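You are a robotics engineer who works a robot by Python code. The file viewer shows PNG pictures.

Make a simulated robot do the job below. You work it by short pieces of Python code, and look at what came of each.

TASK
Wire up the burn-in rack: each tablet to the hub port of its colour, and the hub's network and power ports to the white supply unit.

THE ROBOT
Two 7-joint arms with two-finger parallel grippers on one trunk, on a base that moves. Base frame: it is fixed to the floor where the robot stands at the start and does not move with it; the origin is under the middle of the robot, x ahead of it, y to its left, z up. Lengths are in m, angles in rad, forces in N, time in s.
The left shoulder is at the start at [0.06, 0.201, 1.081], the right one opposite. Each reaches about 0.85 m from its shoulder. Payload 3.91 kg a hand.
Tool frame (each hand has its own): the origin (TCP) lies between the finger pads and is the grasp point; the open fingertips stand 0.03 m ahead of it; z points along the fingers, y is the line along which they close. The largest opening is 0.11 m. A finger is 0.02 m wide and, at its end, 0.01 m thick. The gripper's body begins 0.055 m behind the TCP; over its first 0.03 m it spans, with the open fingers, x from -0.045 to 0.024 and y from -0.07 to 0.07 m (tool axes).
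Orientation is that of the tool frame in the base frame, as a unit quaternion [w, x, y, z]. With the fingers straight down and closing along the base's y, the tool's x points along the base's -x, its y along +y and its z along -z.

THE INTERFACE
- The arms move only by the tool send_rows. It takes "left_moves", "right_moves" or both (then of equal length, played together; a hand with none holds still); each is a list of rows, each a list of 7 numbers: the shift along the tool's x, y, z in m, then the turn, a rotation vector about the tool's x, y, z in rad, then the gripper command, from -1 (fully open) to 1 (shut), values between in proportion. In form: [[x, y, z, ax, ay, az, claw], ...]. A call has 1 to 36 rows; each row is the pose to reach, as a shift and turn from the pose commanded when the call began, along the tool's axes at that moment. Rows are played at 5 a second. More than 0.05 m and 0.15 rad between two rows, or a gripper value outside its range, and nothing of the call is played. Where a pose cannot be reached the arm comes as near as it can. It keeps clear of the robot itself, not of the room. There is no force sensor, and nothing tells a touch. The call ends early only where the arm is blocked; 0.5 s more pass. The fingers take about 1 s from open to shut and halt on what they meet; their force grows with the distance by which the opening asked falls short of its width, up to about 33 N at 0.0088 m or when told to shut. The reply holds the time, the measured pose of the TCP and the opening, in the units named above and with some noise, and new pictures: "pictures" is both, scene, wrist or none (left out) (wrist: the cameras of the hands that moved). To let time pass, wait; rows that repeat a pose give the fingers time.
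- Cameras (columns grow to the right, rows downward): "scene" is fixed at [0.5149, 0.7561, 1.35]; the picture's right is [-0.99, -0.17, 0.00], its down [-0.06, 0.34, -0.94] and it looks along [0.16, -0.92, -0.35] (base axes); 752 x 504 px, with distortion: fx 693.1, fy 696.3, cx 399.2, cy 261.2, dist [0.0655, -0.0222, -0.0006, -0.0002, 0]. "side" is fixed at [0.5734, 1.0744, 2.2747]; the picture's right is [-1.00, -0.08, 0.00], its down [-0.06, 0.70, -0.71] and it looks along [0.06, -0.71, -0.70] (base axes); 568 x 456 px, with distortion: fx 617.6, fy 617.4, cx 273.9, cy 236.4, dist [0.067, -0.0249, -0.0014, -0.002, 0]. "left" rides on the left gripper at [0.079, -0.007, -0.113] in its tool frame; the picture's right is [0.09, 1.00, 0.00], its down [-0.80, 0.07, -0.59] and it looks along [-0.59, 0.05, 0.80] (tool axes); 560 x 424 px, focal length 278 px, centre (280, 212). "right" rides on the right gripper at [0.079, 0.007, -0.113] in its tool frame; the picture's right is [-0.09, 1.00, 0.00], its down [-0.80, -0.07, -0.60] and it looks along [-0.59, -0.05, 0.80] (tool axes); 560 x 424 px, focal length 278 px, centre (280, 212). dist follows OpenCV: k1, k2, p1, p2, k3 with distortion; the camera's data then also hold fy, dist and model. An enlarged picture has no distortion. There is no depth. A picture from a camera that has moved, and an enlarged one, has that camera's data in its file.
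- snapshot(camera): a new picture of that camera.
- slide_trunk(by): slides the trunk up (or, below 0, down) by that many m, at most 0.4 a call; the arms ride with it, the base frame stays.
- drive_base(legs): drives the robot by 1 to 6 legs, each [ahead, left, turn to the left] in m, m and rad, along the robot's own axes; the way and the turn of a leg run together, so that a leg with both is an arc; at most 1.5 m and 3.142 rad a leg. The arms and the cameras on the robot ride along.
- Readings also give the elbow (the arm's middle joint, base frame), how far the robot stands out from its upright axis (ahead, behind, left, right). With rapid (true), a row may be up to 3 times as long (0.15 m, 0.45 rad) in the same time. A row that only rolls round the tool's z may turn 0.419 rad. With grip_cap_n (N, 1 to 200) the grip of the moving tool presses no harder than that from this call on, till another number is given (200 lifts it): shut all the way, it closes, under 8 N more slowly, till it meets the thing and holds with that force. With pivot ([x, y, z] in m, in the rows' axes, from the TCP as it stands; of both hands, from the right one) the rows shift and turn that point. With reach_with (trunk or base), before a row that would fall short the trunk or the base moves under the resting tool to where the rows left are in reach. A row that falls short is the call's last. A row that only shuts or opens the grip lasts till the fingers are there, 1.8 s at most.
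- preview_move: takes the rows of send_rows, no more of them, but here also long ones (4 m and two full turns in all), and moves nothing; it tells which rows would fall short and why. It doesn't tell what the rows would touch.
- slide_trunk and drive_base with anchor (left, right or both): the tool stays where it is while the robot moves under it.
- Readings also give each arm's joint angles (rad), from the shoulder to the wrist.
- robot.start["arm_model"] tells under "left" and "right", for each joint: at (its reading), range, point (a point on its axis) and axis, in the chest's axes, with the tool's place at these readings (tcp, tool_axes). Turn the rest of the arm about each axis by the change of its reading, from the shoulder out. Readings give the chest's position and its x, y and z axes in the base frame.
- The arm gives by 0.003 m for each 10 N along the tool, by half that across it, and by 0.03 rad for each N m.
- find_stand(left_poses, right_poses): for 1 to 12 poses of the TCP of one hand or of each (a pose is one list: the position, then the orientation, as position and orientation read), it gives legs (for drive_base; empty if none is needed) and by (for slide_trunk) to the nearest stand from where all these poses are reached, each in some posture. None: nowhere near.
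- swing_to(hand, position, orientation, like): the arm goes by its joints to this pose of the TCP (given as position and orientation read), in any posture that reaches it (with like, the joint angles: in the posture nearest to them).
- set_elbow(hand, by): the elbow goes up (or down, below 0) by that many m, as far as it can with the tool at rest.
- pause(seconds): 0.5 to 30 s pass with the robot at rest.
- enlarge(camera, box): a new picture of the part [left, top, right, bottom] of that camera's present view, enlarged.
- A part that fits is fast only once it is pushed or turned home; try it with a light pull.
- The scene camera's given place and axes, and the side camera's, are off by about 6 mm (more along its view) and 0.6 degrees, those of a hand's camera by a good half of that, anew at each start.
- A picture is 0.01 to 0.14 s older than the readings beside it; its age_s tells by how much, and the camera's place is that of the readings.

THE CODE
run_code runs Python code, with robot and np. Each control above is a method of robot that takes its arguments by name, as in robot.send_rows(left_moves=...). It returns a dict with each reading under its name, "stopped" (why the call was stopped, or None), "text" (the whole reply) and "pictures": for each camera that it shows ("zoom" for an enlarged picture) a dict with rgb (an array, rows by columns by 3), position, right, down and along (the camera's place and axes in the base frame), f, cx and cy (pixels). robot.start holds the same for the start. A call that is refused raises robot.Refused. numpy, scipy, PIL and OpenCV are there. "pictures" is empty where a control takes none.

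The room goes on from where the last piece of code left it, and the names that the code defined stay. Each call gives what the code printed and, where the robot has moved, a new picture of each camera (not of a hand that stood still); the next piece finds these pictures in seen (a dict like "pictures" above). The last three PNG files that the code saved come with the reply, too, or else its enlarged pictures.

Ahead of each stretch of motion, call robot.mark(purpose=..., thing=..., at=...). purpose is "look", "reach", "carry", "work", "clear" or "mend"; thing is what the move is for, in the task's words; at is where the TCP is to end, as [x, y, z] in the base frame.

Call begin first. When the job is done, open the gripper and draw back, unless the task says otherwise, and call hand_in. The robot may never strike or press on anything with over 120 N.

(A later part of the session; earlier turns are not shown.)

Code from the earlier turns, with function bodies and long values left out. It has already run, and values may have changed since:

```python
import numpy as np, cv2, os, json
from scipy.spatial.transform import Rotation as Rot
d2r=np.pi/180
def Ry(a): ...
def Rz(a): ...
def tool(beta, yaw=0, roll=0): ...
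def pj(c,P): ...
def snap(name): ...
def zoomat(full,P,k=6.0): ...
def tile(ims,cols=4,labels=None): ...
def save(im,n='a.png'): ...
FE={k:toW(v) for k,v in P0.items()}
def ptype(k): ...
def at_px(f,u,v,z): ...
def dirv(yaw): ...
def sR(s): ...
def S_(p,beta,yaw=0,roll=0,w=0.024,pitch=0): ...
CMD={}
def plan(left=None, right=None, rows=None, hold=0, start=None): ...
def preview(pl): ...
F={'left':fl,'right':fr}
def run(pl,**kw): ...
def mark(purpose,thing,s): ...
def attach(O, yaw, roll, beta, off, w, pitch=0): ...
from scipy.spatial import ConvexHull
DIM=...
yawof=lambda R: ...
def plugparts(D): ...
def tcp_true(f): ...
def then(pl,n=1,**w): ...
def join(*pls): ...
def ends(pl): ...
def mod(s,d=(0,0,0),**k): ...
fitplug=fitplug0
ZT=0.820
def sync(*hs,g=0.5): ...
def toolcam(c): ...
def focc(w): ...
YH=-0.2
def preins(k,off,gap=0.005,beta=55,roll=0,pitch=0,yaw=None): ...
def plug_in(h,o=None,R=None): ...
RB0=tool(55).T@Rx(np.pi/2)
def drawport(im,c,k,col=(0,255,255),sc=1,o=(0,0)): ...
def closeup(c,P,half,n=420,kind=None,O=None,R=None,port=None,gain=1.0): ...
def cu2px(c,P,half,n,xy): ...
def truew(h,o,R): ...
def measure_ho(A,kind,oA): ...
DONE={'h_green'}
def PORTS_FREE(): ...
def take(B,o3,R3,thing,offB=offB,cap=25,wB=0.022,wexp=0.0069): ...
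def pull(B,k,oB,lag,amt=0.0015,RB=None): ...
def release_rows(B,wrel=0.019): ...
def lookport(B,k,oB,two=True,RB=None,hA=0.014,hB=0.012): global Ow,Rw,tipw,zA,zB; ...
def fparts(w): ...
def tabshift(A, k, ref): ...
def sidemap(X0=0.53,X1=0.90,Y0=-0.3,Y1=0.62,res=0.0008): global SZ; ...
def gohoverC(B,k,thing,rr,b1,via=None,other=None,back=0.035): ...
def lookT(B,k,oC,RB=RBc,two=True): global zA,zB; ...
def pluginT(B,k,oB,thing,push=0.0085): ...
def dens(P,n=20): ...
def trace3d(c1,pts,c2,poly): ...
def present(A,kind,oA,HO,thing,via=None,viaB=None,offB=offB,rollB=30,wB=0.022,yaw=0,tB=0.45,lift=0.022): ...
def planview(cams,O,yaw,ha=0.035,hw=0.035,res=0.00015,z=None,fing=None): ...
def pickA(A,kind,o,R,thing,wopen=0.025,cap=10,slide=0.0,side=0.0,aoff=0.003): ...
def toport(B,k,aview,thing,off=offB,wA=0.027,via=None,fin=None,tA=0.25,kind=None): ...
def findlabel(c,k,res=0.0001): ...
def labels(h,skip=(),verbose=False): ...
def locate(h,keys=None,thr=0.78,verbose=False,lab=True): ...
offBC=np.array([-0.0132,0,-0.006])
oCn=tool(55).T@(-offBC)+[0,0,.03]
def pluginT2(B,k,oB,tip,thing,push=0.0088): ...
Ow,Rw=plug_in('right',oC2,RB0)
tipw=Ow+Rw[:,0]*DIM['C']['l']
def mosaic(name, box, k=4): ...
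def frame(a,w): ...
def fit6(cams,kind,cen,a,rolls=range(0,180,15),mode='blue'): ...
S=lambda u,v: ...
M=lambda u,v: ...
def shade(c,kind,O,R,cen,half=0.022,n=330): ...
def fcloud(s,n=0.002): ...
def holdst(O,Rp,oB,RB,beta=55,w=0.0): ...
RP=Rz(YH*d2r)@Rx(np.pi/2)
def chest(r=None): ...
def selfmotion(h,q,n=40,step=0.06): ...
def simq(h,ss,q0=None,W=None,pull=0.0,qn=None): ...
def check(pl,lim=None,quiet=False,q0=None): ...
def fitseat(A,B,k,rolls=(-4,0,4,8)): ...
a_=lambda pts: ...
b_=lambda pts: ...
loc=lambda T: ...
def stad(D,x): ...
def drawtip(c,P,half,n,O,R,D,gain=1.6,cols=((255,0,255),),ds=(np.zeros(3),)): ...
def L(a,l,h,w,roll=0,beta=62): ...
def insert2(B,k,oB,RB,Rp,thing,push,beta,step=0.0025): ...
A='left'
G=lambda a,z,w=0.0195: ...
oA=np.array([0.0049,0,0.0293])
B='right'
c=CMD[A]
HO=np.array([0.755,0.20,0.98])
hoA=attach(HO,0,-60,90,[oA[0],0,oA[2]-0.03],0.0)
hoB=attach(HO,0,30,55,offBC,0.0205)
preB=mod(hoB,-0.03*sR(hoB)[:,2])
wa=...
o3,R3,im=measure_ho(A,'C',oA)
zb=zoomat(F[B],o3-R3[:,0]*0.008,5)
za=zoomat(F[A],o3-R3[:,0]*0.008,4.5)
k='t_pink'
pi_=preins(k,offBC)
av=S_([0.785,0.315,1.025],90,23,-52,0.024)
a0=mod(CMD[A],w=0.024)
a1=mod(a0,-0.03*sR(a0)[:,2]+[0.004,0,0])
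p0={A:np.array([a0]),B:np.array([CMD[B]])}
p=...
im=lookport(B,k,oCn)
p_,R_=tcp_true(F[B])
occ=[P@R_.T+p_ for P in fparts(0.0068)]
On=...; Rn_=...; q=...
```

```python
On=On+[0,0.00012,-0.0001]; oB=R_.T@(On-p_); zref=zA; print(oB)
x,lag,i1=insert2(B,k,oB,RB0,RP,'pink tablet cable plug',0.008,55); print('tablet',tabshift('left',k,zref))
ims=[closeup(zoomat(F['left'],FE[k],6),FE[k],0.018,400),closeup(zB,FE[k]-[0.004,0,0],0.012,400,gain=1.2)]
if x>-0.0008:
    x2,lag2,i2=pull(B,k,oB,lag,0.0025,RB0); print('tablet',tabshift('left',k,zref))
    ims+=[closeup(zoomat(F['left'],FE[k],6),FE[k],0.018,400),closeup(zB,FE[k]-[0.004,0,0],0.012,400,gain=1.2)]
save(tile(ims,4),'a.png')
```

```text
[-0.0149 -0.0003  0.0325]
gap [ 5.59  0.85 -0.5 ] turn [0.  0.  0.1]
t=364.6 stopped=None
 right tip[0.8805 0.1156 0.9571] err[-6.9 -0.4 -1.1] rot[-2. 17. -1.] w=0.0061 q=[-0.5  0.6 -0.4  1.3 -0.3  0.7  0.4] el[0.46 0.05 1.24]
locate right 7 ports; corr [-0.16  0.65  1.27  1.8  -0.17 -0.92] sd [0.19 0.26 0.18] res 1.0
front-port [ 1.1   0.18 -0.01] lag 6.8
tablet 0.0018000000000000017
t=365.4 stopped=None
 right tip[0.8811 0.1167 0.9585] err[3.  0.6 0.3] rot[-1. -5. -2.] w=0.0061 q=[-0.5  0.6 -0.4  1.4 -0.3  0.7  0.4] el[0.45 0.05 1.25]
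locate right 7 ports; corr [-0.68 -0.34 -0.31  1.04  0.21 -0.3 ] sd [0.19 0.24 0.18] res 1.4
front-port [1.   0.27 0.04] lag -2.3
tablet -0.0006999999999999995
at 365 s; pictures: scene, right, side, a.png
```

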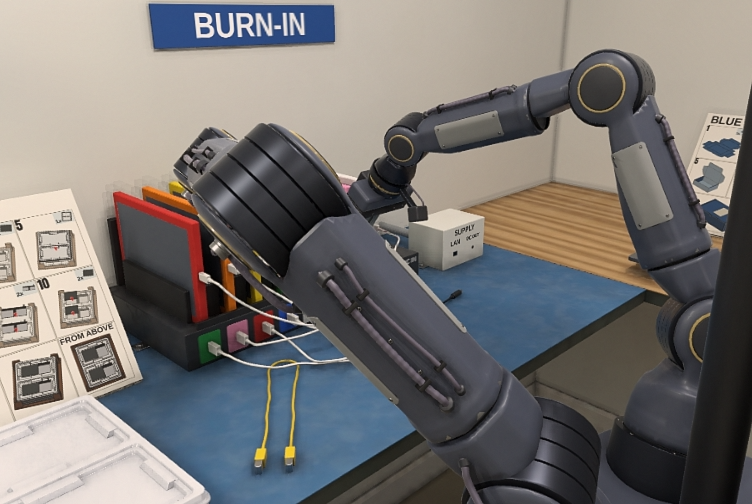

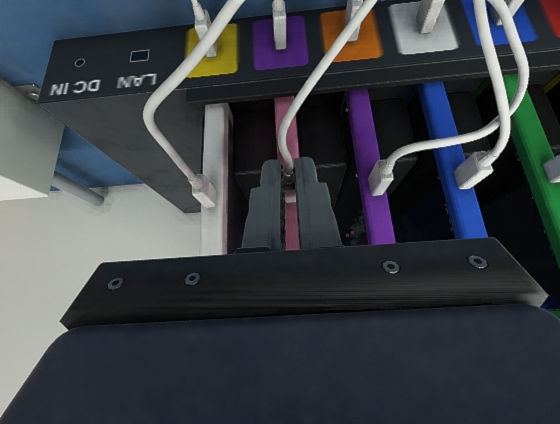

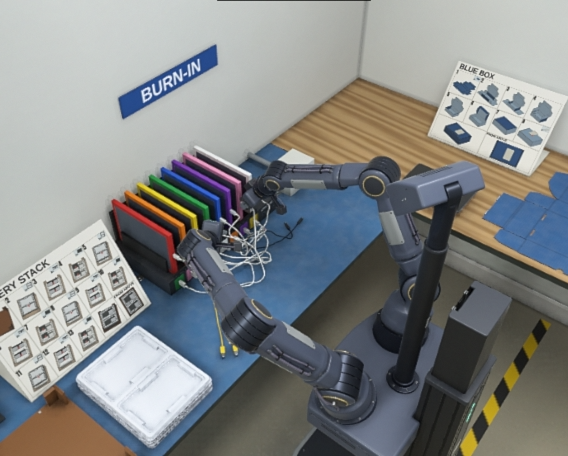

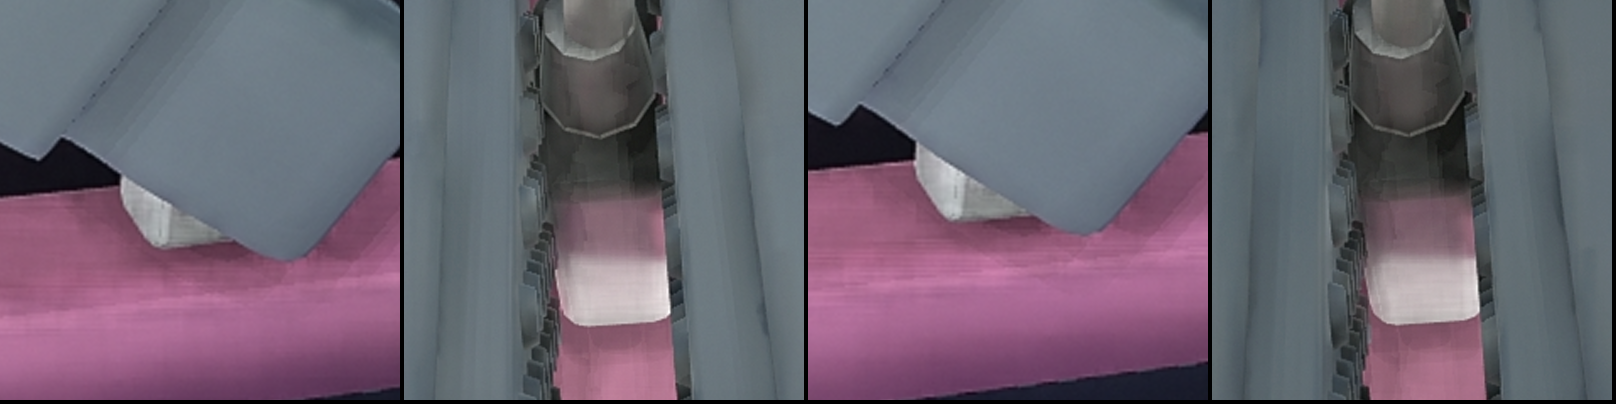

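```python
DONE.add('t_pink')
save(sidemap(),'a.png')
ms=mosaic('side',[215,195,315,290],6); save(cv2.resize(ms['rgb'],None,fx=1.7,fy=1.7,interpolation=cv2.INTER_CUBIC),'b.png')
ml=mosaic('left',[220,0,420,140],6); save(ml['rgb'],'c.png')
```

```text
at 365 s; pictures: a.png, b.png, c.png
```

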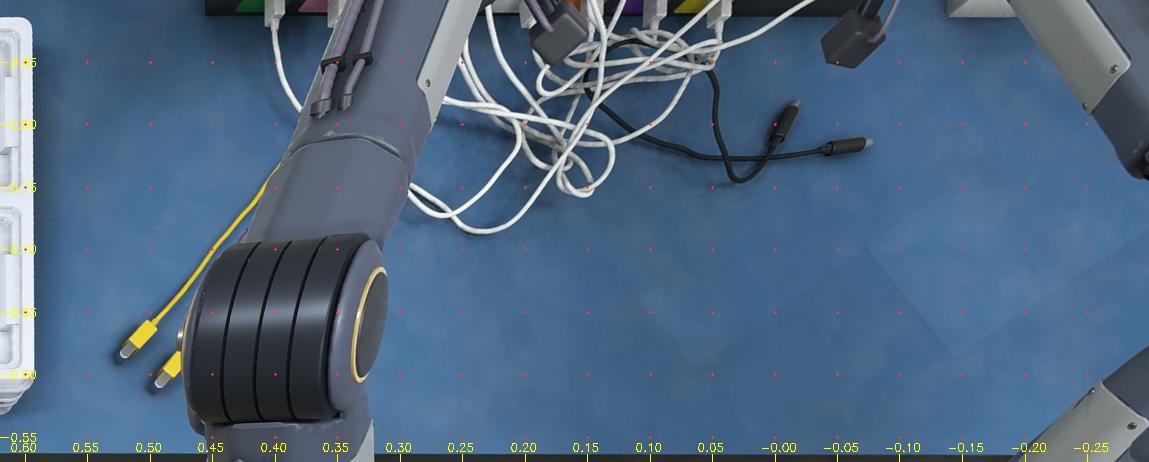

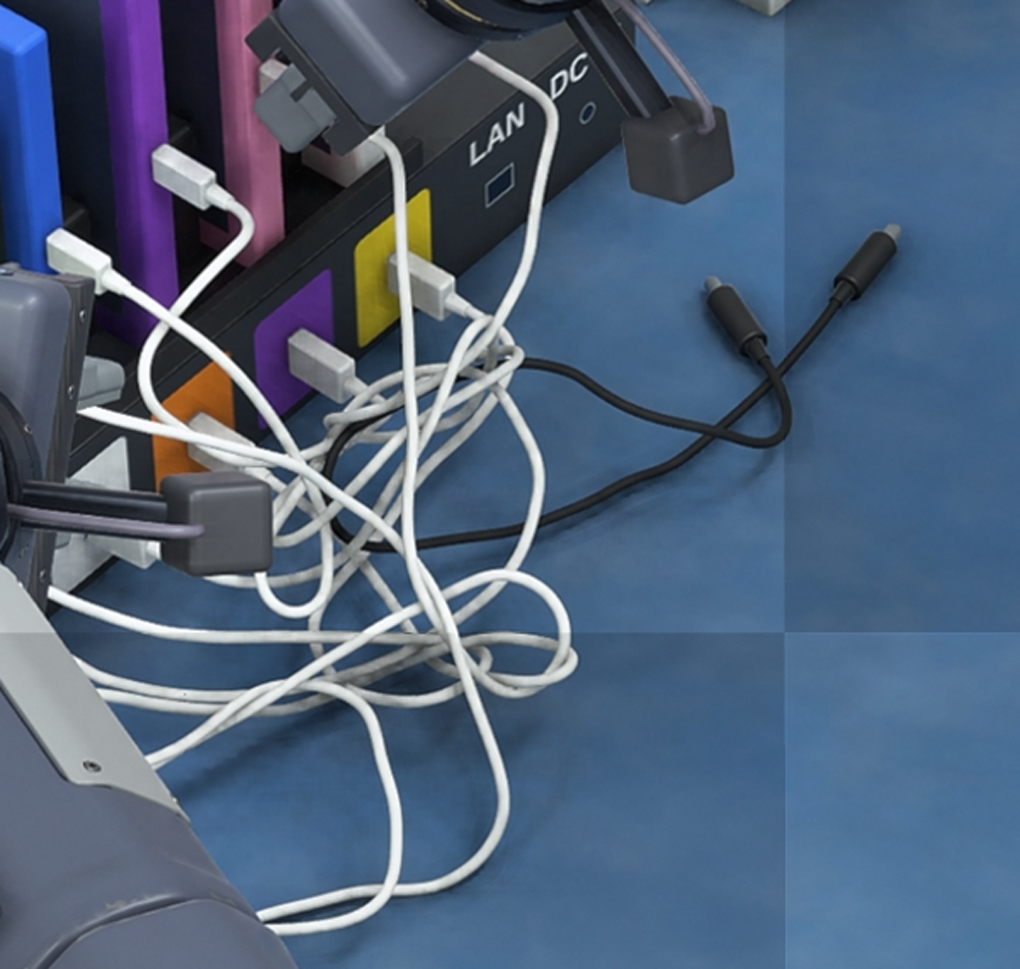

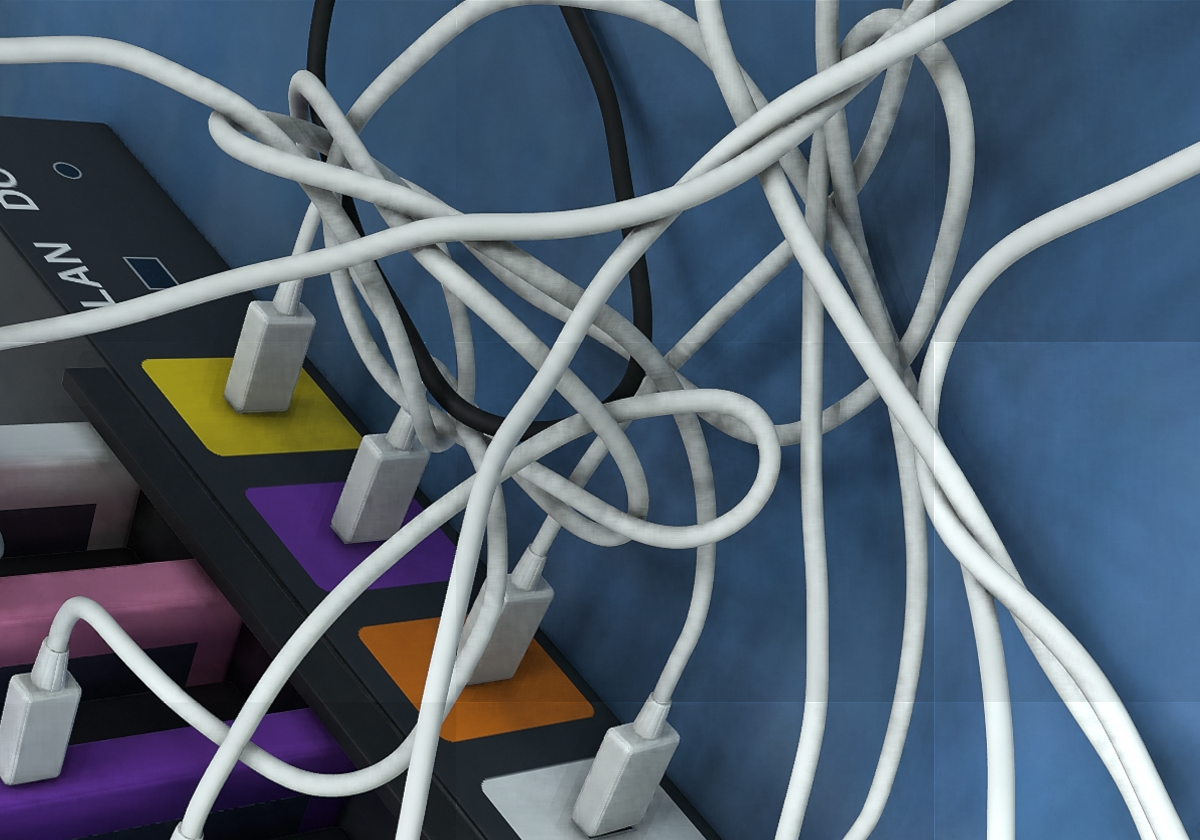

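```python
d1=np.array([0.803,-0.008,0.8255]); d2=np.array([0.781,-0.058,0.8255]); dm=(d1+d2)/2
zs=zoomat(snap('side'),dm,6); zc=zoomat(snap('scene'),dm,6)
save(tile([closeup(zs,dm,0.05,700,gain=1.8),closeup(zc,dm,0.05,700,gain=1.8)],2),'a.png')
```

```text
at 365 s; pictures: a.png
```

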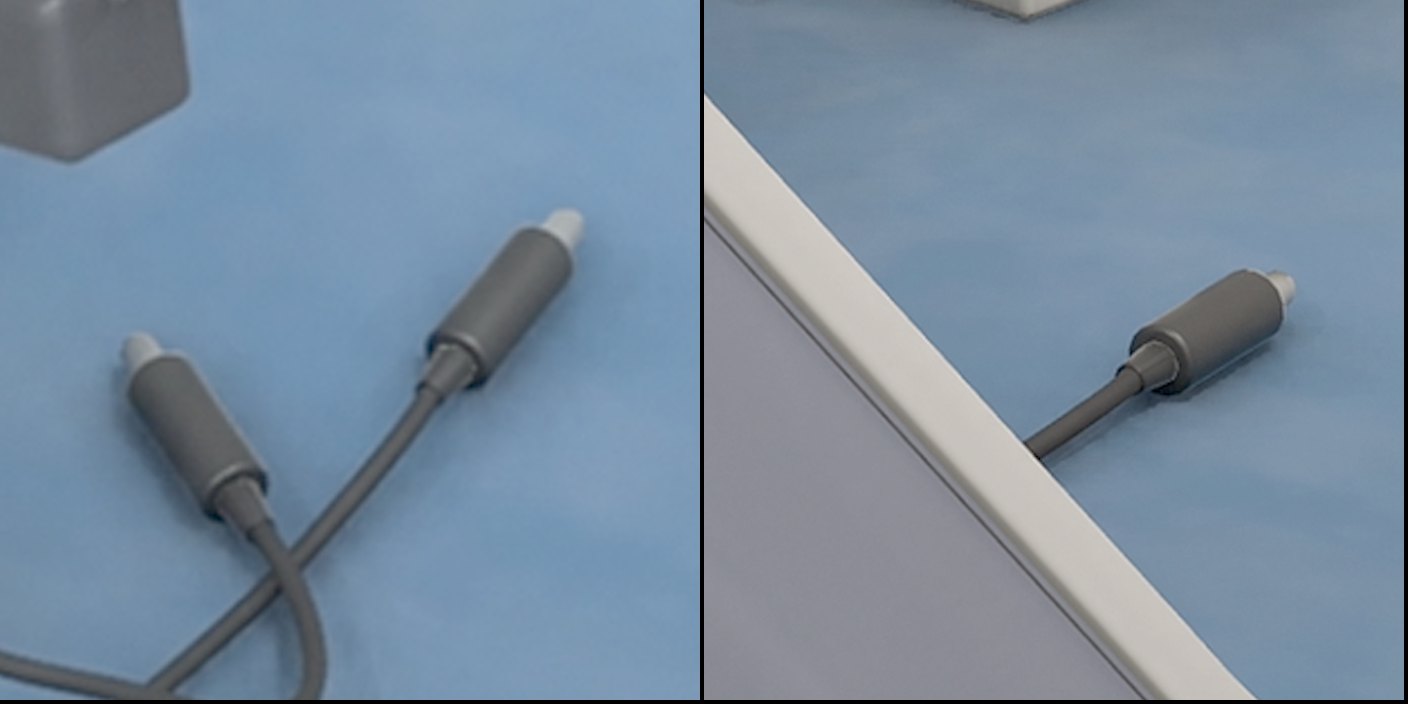

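```python
_plugparts=plugparts
def ringp(x,r,n=28):
    a=np.linspace(0,2*np.pi,n,endpoint=False); return np.c_[np.full(n,x),r*np.cos(a),r*np.sin(a)]
def plugparts(D):
    if not D.get('round'): return _plugparts(D)
    r=D['r']; Rb=D['W']/2; th=np.radians([0,30,60,90])
    body=np.concatenate([ringp(-r+r*np.sin(t),Rb-r+r*np.cos(t)) for t in th]+[ringp(-D['L']+r-r*np.sin(t),Rb-r+r*np.cos(t)) for t in th])
    return body,np.r_[ringp(0,D['w']/2),ringp(D['l'],D['w']/2)],np.r_[ringp(-D['L'],.0034),ringp(-D['L']-.012,.0026)]
DIM['dc']=dict(L=0.024,W=0.0105,T=0.0105,r=0.001,l=0.008,w=0.0055,t=0.0055,round=True)
def outline(c,kind,O,R,cen,half,n=500,gain=1.6):
    D=DIM[kind]; im=closeup(c,cen,half,n,gain=gain); u,v=pj(c,cen); k_=half*c['f']/np.linalg.norm(cen-c['pn']); sc=n/(2*k_); o=np.array([u-k_,v-k_])
    for Q,col in zip(plugparts(D)[:2],((255,0,0),(255,0,255))):
        uv=(pj(c,Q@R.T+O)-o)*sc-.5; cv2.polylines(im,[np.round(uv[ConvexHull(uv).vertices]*16).astype(np.int32)],True,col,1,cv2.LINE_AA,4)
    return im
f1=at_px(zs,*cu2px(zs,dm,0.05,700,(157,378)),ZT+0.0053); r1=at_px(zs,*cu2px(zs,dm,0.05,700,(237,492)),ZT+0.0053)
f2=at_px(zs,*cu2px(zs,dm,0.05,700,(543,252)),ZT+0.0053); r2=at_px(zs,*cu2px(zs,dm,0.05,700,(457,360)),ZT+0.0053)
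print(f1,r1,np.linalg.norm(f1-r1),f2,r2,np.linalg.norm(f2-r2))
ya=lambda a,b:np.degrees(np.arctan2(*(a-b)[1::-1]))
Od1,Rd1=f1,Rz(ya(f1,r1)*d2r); Od2,Rd2=f2,Rz(ya(f2,r2)*d2r); print(ya(f1,r1),ya(f2,r2))
save(tile([outline(zs,'dc',Od1,Rd1,d1,0.025),outline(zs,'dc',Od2,Rd2,d2,0.025),outline(zc,'dc',Od2,Rd2,d2,0.025)],3),'a.png')
```

```text
[ 0.81   -0.0114  0.8253] [0.7867 0.0001 0.8253] 0.02597532132768176 [ 0.7828 -0.0668  0.8253] [ 0.7788 -0.041   0.8253] 0.026097196567123372
-26.289610269145925 -81.12758939984109
at 365 s; pictures: a.png
```

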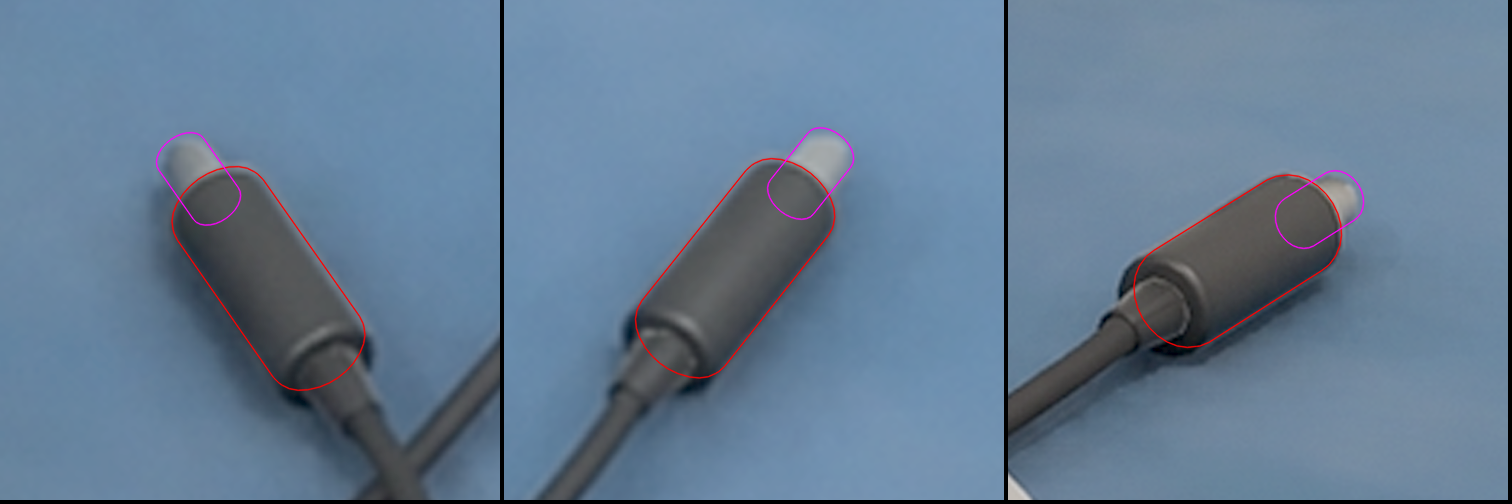

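```python
DIM['dc'].update(L=0.026,W=0.0101,T=0.0101)
Od1,Rd1,q=fitplug([zs],'dc',np.r_[Od1[:2],ZT+0.005],Rd1,mode='rgb',rngs=(.0015,.0008)); print(Od1,yawof(Rd1),q); zs_d=zs; zc_d=zc
offD=np.array([-0.0165,0,-0.0002])
rr,b1=release_rows('right',0.016); p0={'right':np.array(rr)}
g=attach(Od1,yawof(Rd1),0,68,offD,0.019); hv=mod(g,-0.04*sR(g)[:,2])
p=plan(right=[b1,S_([0.815,0.075,1.01],60,-8,0,0.018),S_([0.772,0.008,0.95],66,-20,3,0.019),hv],start=ends(p0),hold=1); check(p)
mark('reach','power cable plug',hv); r=run(join(p0,p))
locate(B,PORTS_FREE()); zr=zoomat(F[B],d1,3.5); zs=zoomat(snap('side'),d1,6)
a,b,q=fitplug([zr,zs_d],'dc',Od1,Rd1,free=(0,1,2,4,5),mode='rgb',rngs=(.002,.001,.0005),prior=np.array([.003,.003,.002,.3,.3,.3])); print(a,np.round(Rot.from_matrix(b).as_euler('ZYX',degrees=True),1),q)
save(tile([outline(zr,'dc',a,b,d1,0.025),outline(zs_d,'dc',a,b,d1,0.025),outline(zs,'dc',a,b,d1,0.025)],3),'a.png')
ims=[]
for k0 in ('t_pink','t_white'):
    za=zoomat(F['left'],FE[k0],6); ims.append(closeup(za,FE[k0]-[0.005,0,0],0.02,450))
save(tile(ims,2),'b.png')
```

```text
[ 0.8101 -0.0113  0.825 ] -26.640723988079245 (23, 0.09)
rows 12 clear: {'rf-tabs': (14.3, 0)}
  right elbow low 1.25 end [-0.52  0.56 -0.59  1.67 -0.35  0.67  0.7   0.44  0.03  1.25] margin 0.98 (j4)
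t=369.0 stopped=None
 right tip[0.7828 0.0045 0.8637] err[0.9 1.7 1.8] rot[ 5. -2.  0.] w=0.0190 q=[-0.5  0.6 -0.6  1.7 -0.4  0.7  0.7] el[0.44 0.03 1.25]
locate right 3 ports; corr [ 0.02  0.32 -1.72  0.97  0.39 -0.46] sd [0.29 0.27 0.27] res 1.2
[ 0.809  -0.0105  0.8265] [-26.8  -3.5   0. ] (86, 0.27)
at 369 s; pictures: scene, right, side, a.png, b.png
```

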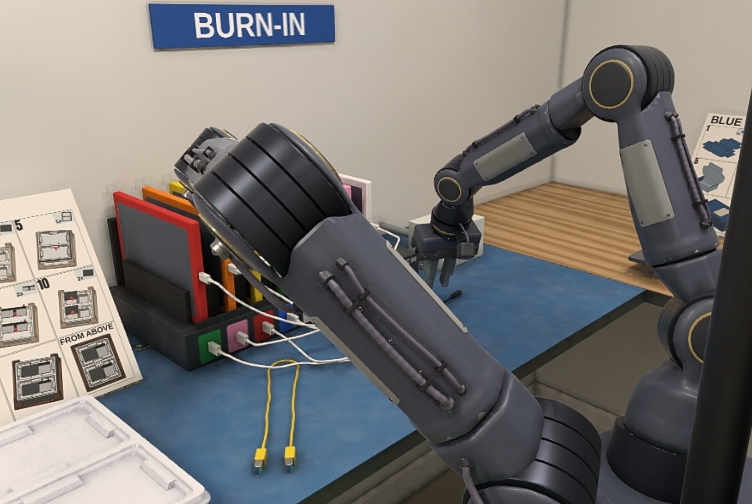

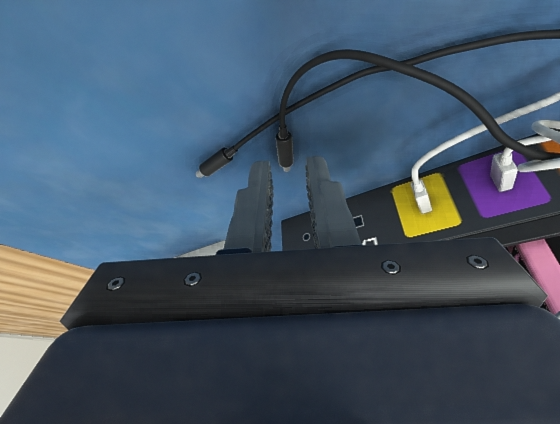

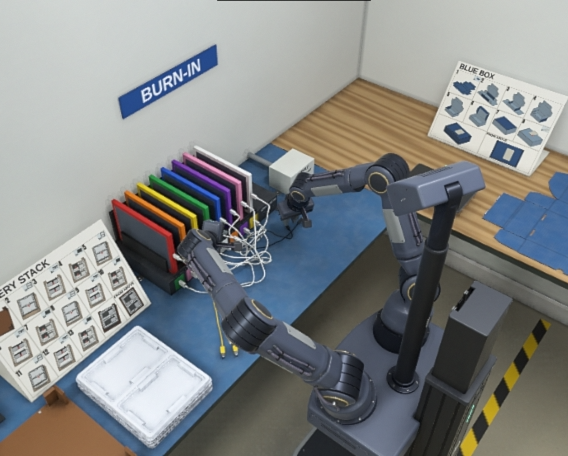

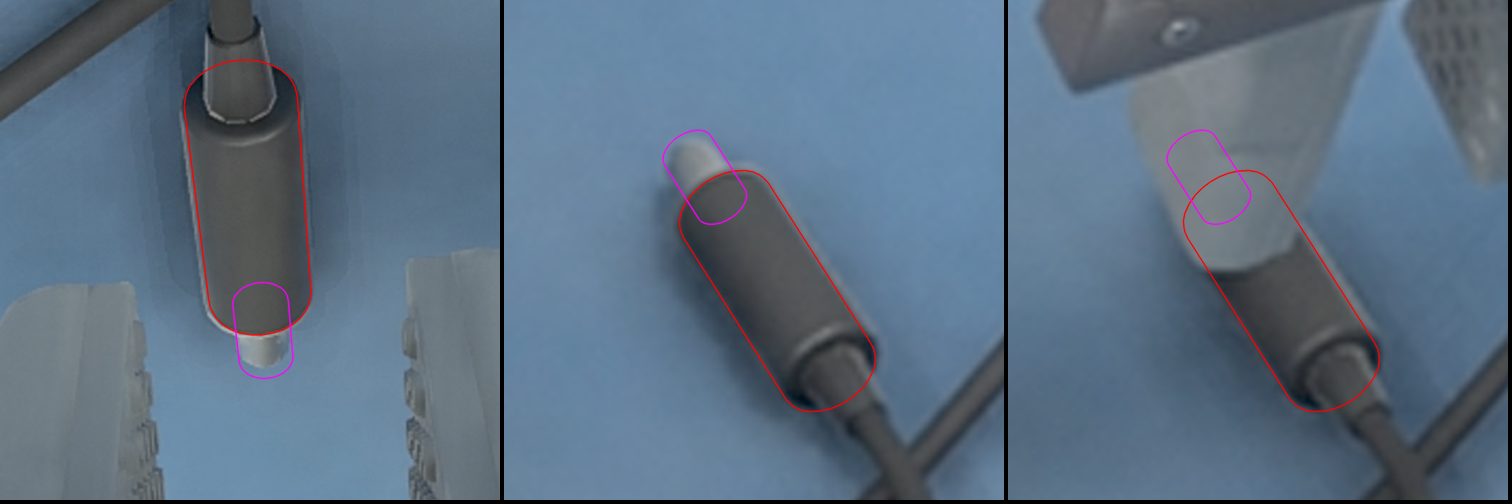

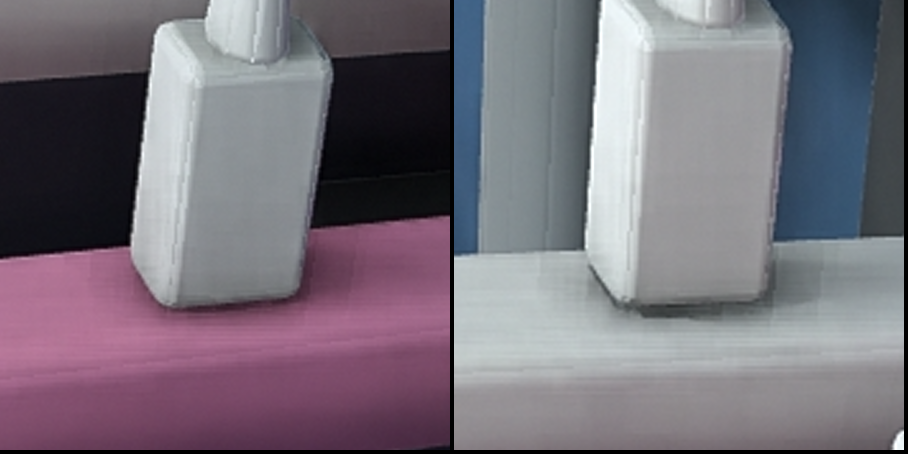

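```python
DIM['dc'].update(W=0.011,T=0.011,L=0.026,r=0.001)
ims=[]
for pt in (0,5):
    Rr=Rz(-26.7*d2r)@Ry(pt*d2r); Oo=np.array([0.8098,-0.0112,ZT+0.0055])
    a,b,q=fitplug([zr],'dc',Oo,Rr,free=(0,1,5),mode='rgb',rngs=(.001,.0005)); print(a,yawof(b),q)
    ims+=[outline(zr,'dc',a,b,d1,0.02,450,2.0),outline(zs_d,'dc',a,b,d1,0.02,450,2.0)]
    if pt==0: Od1,Rd1=a,b
save(tile(ims,4),'a.png'); save(closeup(zoomat(F[B],d1,6),d1,0.02,800,gain=2.0),'b.png')
```

```text
[ 0.8092 -0.0108  0.8255] -27.09514230910892 (72, 0.29)
[ 0.8086 -0.0105  0.8256] -27.012611469147714 (65, 0.46)
at 369 s; pictures: a.png, b.png
```

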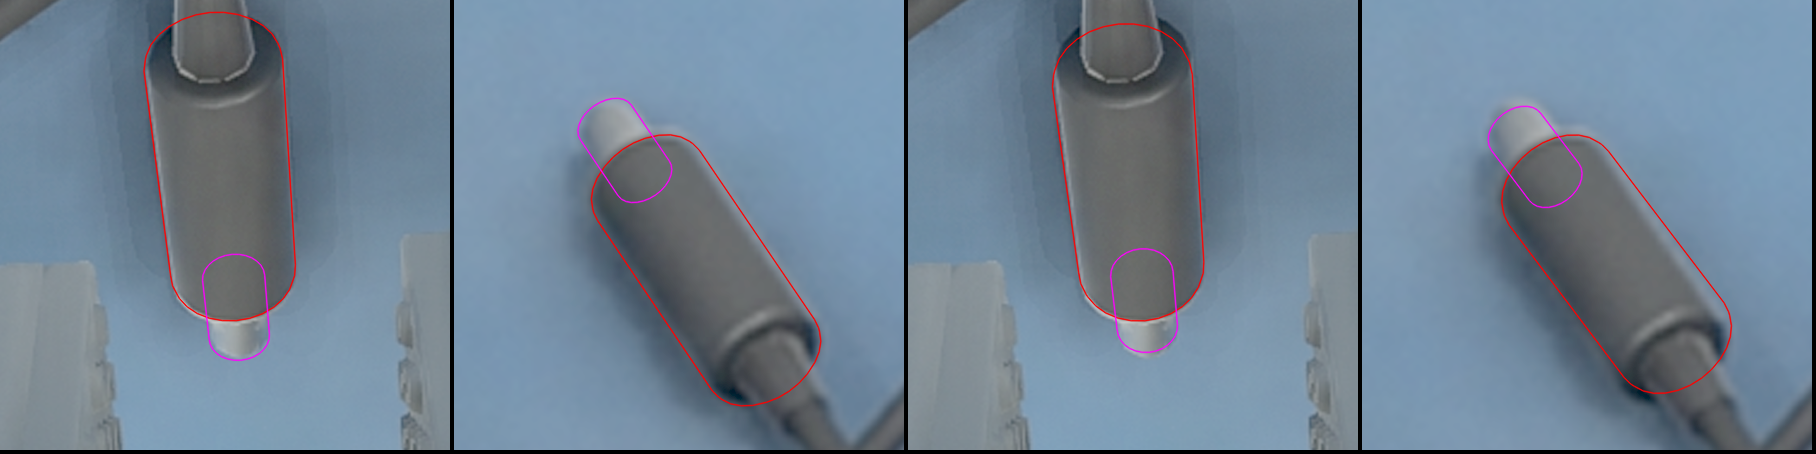

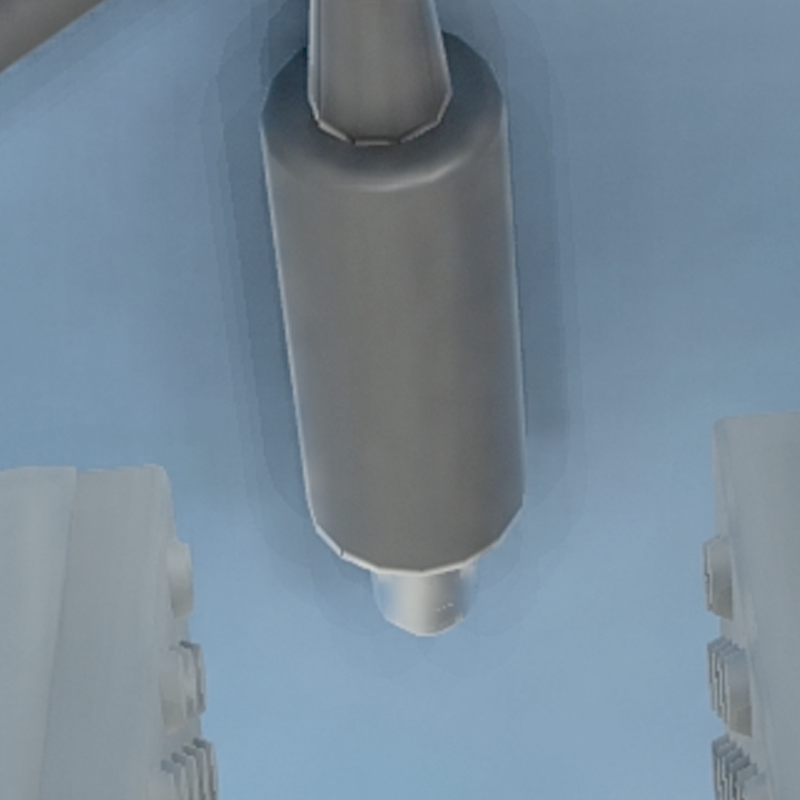

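```python
def pickD(B,o,R,thing,beta=68,off=np.array([-0.0165,0,-0.0006])):
    o,R=truew(B,o,R); sync(B,g=0.9); o[2]=ZT+0.0055
    g=attach(o,CMD[B][4]+((yawof(R)-CMD[B][4]+180)%360-180),0,beta,off,0.019)
    p=then(plan(**{B:[mod(g,-0.01*sR(g)[:,2]),g]},hold=1),**{B:0.0}); check(p)
    mark('reach',thing,g); r=run(p,grip_cap_n=28); w=r[B+'_grip_width']
    locate(B,PORTS_FREE()); p_,R_=tcp_true(F[B]); print('tip h',(p_+0.03*R_[:,2])[2]-ZT)
    tz=toolcam(zoomat(F[B],o-R[:,0]*0.012,6)); RB=tool(beta).T; oN=R_.T@(o-p_); oN[1]=0
    oB,_,q=fitplug([tz],'dc',oN,RB,free=(0,),mode='rgb',rngs=(.0015,.0008),occ=focc(w+0.002)); print(oN,oB,q)
    save(outline(tz,'dc',oB,RB,oB-RB[:,0]*0.01,0.02,600,1.8),'a.png'); return oB,RB
oD,RD_=pickD(B,Od1,Rd1,'power cable plug')
```

```text
rows 6 clear: {'rf-table': (1.2, 3)}
  right elbow low 1.23 end [-0.44  0.64 -0.56  1.65 -0.34  0.59  0.7   0.47  0.04  1.23] margin 0.99 (j4)
t=371.3 stopped=None
 right tip[ 0.7941 -0.0047  0.8254] err[-0.3 -1.4  0.5] rot[-4.  1.  0.] w=0.0097 q=[-0.4  0.6 -0.6  1.7 -0.3  0.6  0.7] el[0.47 0.04 1.23]
locate right 1 ports; corr [ 0.09  0.58  0.31  0.06 -0.09  0.14] sd [0.85 0.25 0.4 ] res 0.1
tip h 0.005757504608386421
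[-0.015   0.      0.0364] [-0.0165  0.      0.0369] (126, 1.37)
at 371 s; pictures: scene, right, side, a.png
```

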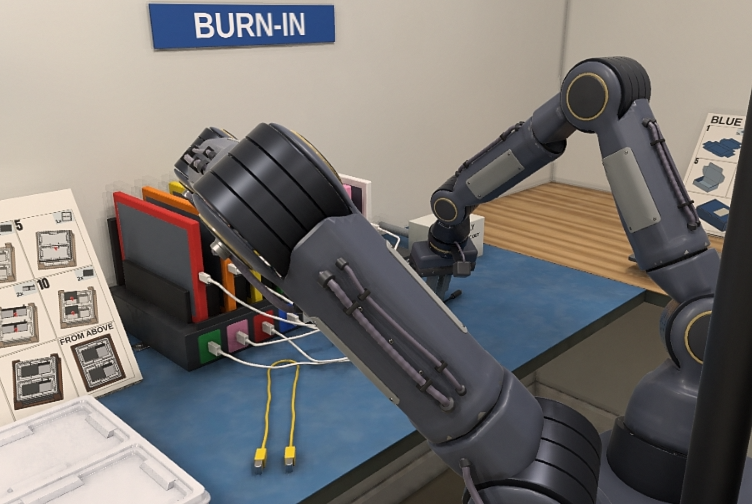

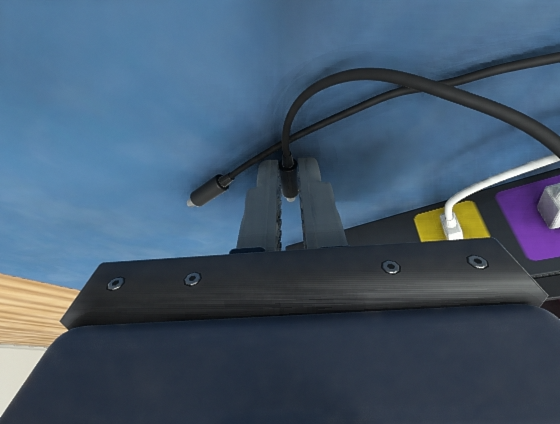

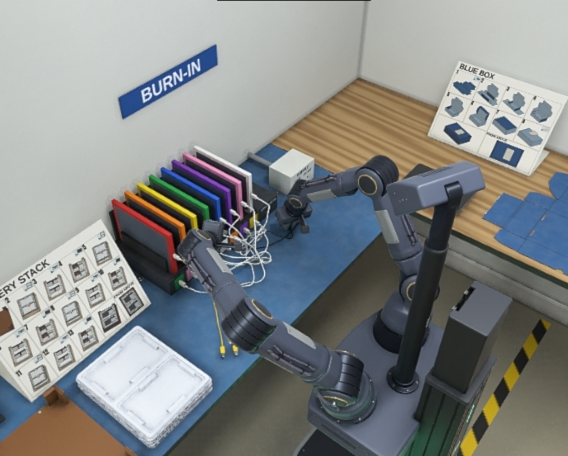

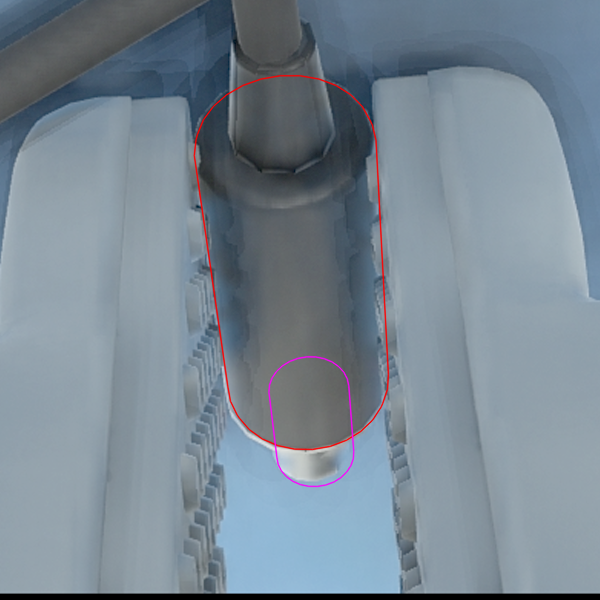

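```python
k='h_dc'; RPd=Rz(YH*d2r); sync(B,g=0.4); c=CMD[B]
pi_=holdst(FE[k]-dirv(YH)*(0.008+0.0065),RPd,oD,RD_,beta=68)
p=plan(right=[mod(c,[0.004,-0.003,0.014],yaw=-23),mod(pi_,[-0.022,0.003,0.002],yaw=-5),pi_],hold=1); check(p)
mark('carry','power cable plug',pi_); r=run(p)
im=lookport(B,k,oD,RB=RD_,hA=0.02,hB=0.016)
zc=zoomat(snap('scene'),FE[k],6); zs=zoomat(snap('side'),FE[k],6)
def dport(c,k,O,R,half,n=450,gain=1.8,cen=None):
    cen=FE[k]-[0.008,0,0] if cen is None else cen; im=outline(c,ptype(k),O,R,cen,half,n,gain)
    u,v=pj(c,cen); k_=half*c['f']/np.linalg.norm(cen-c['pn']); sc=n/(2*k_); o=np.array([u-k_,v-k_])
    if ptype(k)=='dc': cv2.polylines(im,[np.round(((pj(c,ringp(0,0.0033)+FE[k])-o)*sc-.5)*16).astype(np.int32)],True,(0,255,255),1,cv2.LINE_AA,4)
    else: drawport(im,c,k,sc=sc,o=o)
    return im
save(tile([dport(c_,k,Ow,Rw,0.02,600) for c_ in (zA,zB,zc,zs)],2),'a.png')
```

```text
rows 8 clear: {'rf-hub': (24.3, 6), 'rf-table': (8.9, 0)}
  right elbow low 1.21 end [-0.06  0.64 -0.23  1.38 -0.23  0.71 -0.01  0.49 -0.03  1.21] margin 1.01 (j4)
t=373.2 stopped=None
 right tip[ 0.8524 -0.0376  0.8479] err[-1.7 -1.9 -0.3] rot[0. 1. 1.] w=0.0097 q=[-0.1  0.6 -0.2  1.4 -0.2  0.7 -0. ] el[ 0.49 -0.04  1.21]
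locate right 5 ports; corr [ 0.69 -0.32 -0.08  1.33 -0.07  0.57] sd [0.13 0.23 0.17] res 1.7
locate left 10 ports; corr [-0.54 -0.13  1.45  0.72 -0.16 -0.96] sd [0.34 0.28 0.35] res 1.1
tip-port [-7.47 -1.92 -0.37] axis [ 1.     -0.0022 -0.0007] width dir [0.0022 1.     0.0018]
at 373 s; pictures: scene, right, side, a.png
```

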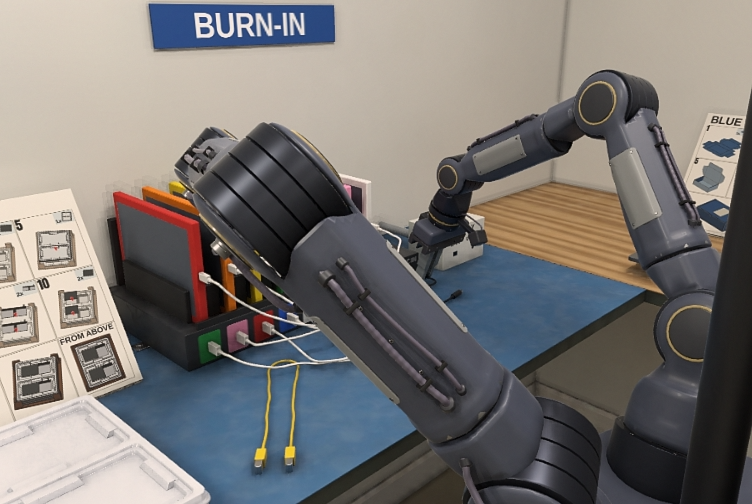

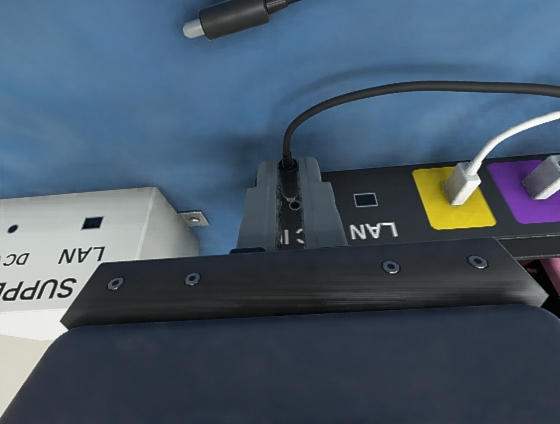

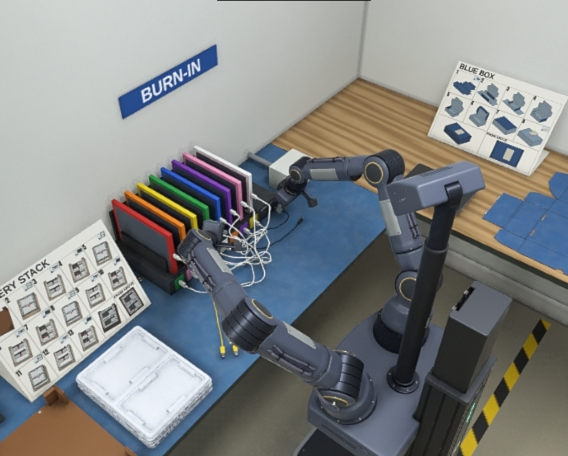

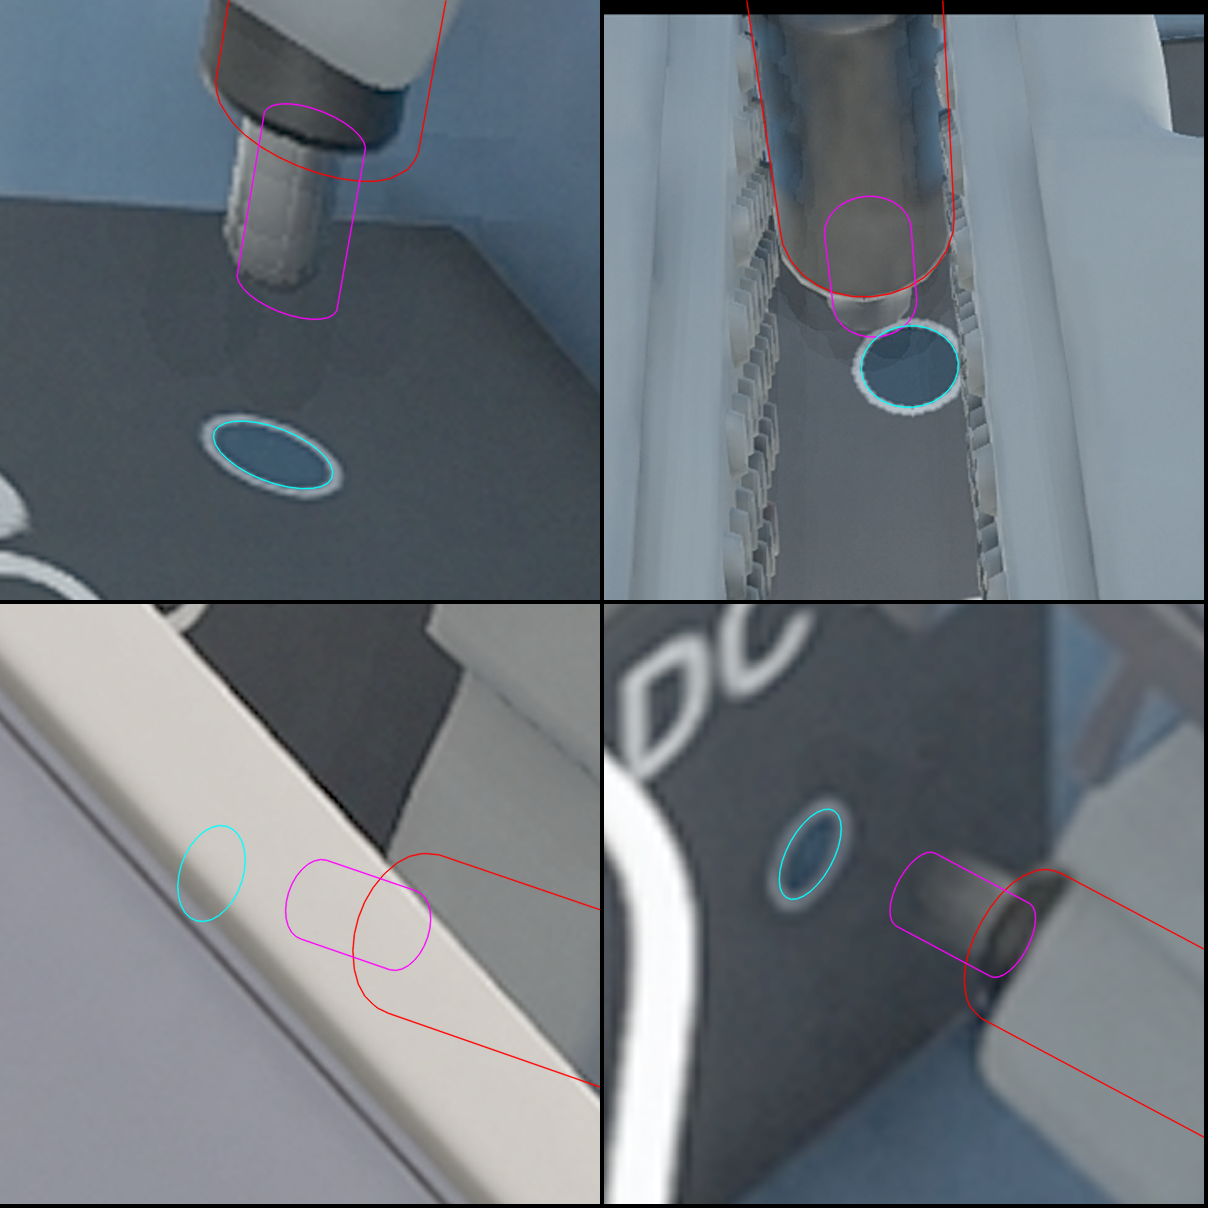

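```python
v=tipw-zB['pn']; v/=np.linalg.norm(v); p_,R_=tcp_true(F[B]); occ=[P@R_.T+p_ for P in fparts(0.0112)]
On,Rn_,q=fitplug([zA,zB],'dc',Ow-v*0.0021,Rw,free=(0,1,2),mode='rgb',rngs=(.0007,.0004),occ=occ,prior=np.array([.001,.001,.001,1,1,1])); print(np.round((On-Ow)*1e3,2),q,np.round(-v*2.1,2))
save(tile([dport(c_,k,On,Rn_,0.017,560) for c_ in (zA,zB,zs)],3),'a.png')
```

```text
[-1.29 -0.06  1.01] (63, 0.92) [-1.74  0.08  1.17]
at 373 s; pictures: a.png
```

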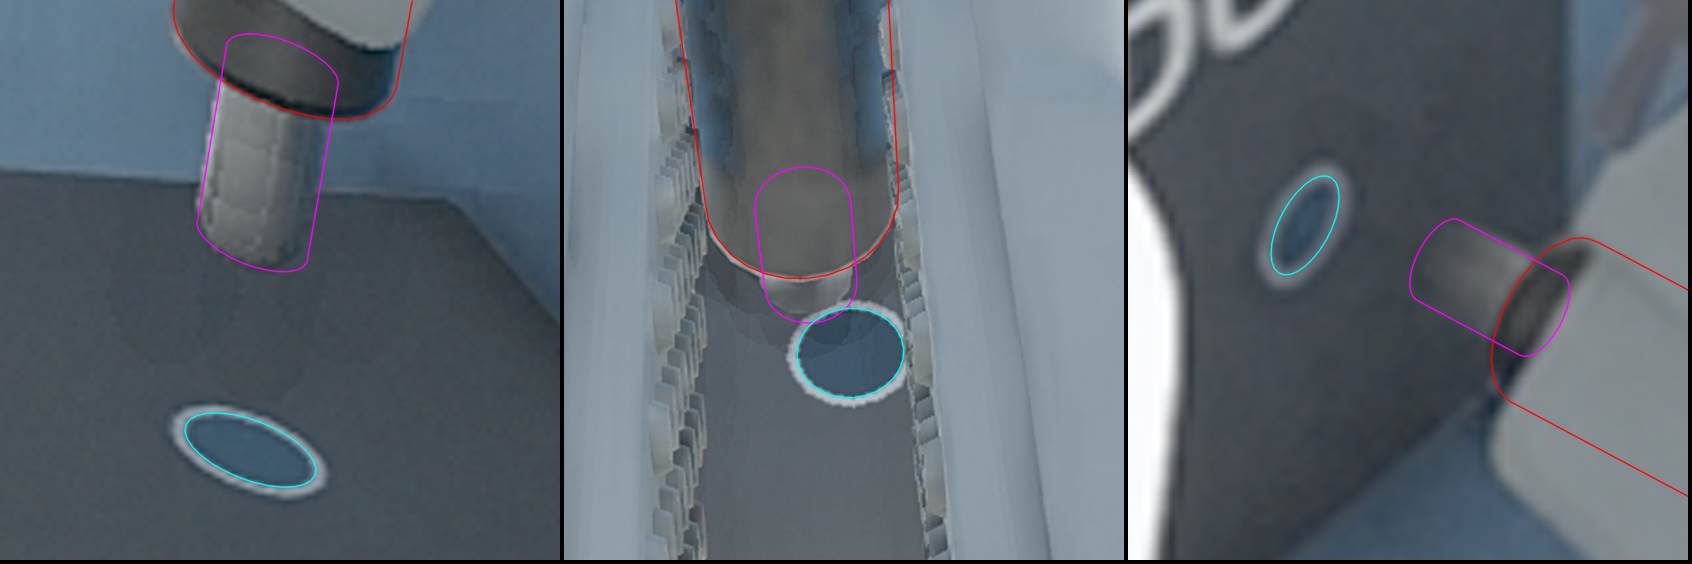

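```python
On=On+[-0.0001,-0.0001,0.00015]; oB=R_.T@(On-p_); print(oB)
def views(k,oB,RB,half=0.016):
    O,R=plug_in(B,oB,RB); return [dport(zoomat(F['left'],FE[k],6),k,O,R,half,400),dport(zoomat(F[B],FE[k],6),k,O,R,half,400)]
x,lag,i1=insert2(B,k,oB,RD_,RPd,'power cable plug',0.0065,68); ims=views(k,oB,RD_)
if x>-0.0008:
    x2,lag2,i2=pull(B,k,oB,lag,0.002,RD_); ims+=views(k,oB,RD_)
save(tile(ims,4),'a.png')
```

```text
[-0.0156 -0.0002  0.0354]
gap [ 8.86  2.09 -0.79] turn [-0.1 -0.  -0.1]
t=375.6 stopped=None
 right tip[ 0.8713 -0.0362  0.8467] err[-5.1 -0.6 -0.3] rot[-3. 16. -2.] w=0.0097 q=[-0.1  0.7 -0.2  1.3 -0.2  0.8 -0. ] el[ 0.5  -0.03  1.19]
locate right 3 ports; corr [-0.71  0.65  0.24  1.57  0.05  0.09] sd [0.17 0.25 0.18] res 2.1
front-port [ 0.68  0.2  -0.39] lag 5.6
t=376.3 stopped=None
 right tip[ 0.87   -0.0356  0.8472] err[1.2 0.  0.2] rot[-3. -4. -4.] w=0.0097 q=[-0.1  0.7 -0.2  1.3 -0.2  0.7 -0. ] el[ 0.5  -0.03  1.2 ]
locate right 3 ports; corr [ 0.47  0.07 -0.66  0.83  0.05  0.45] sd [0.16 0.24 0.18] res 2.0
front-port [ 0.56  0.19 -0.43] lag -1.7
at 376 s; pictures: scene, right, side, a.png
```

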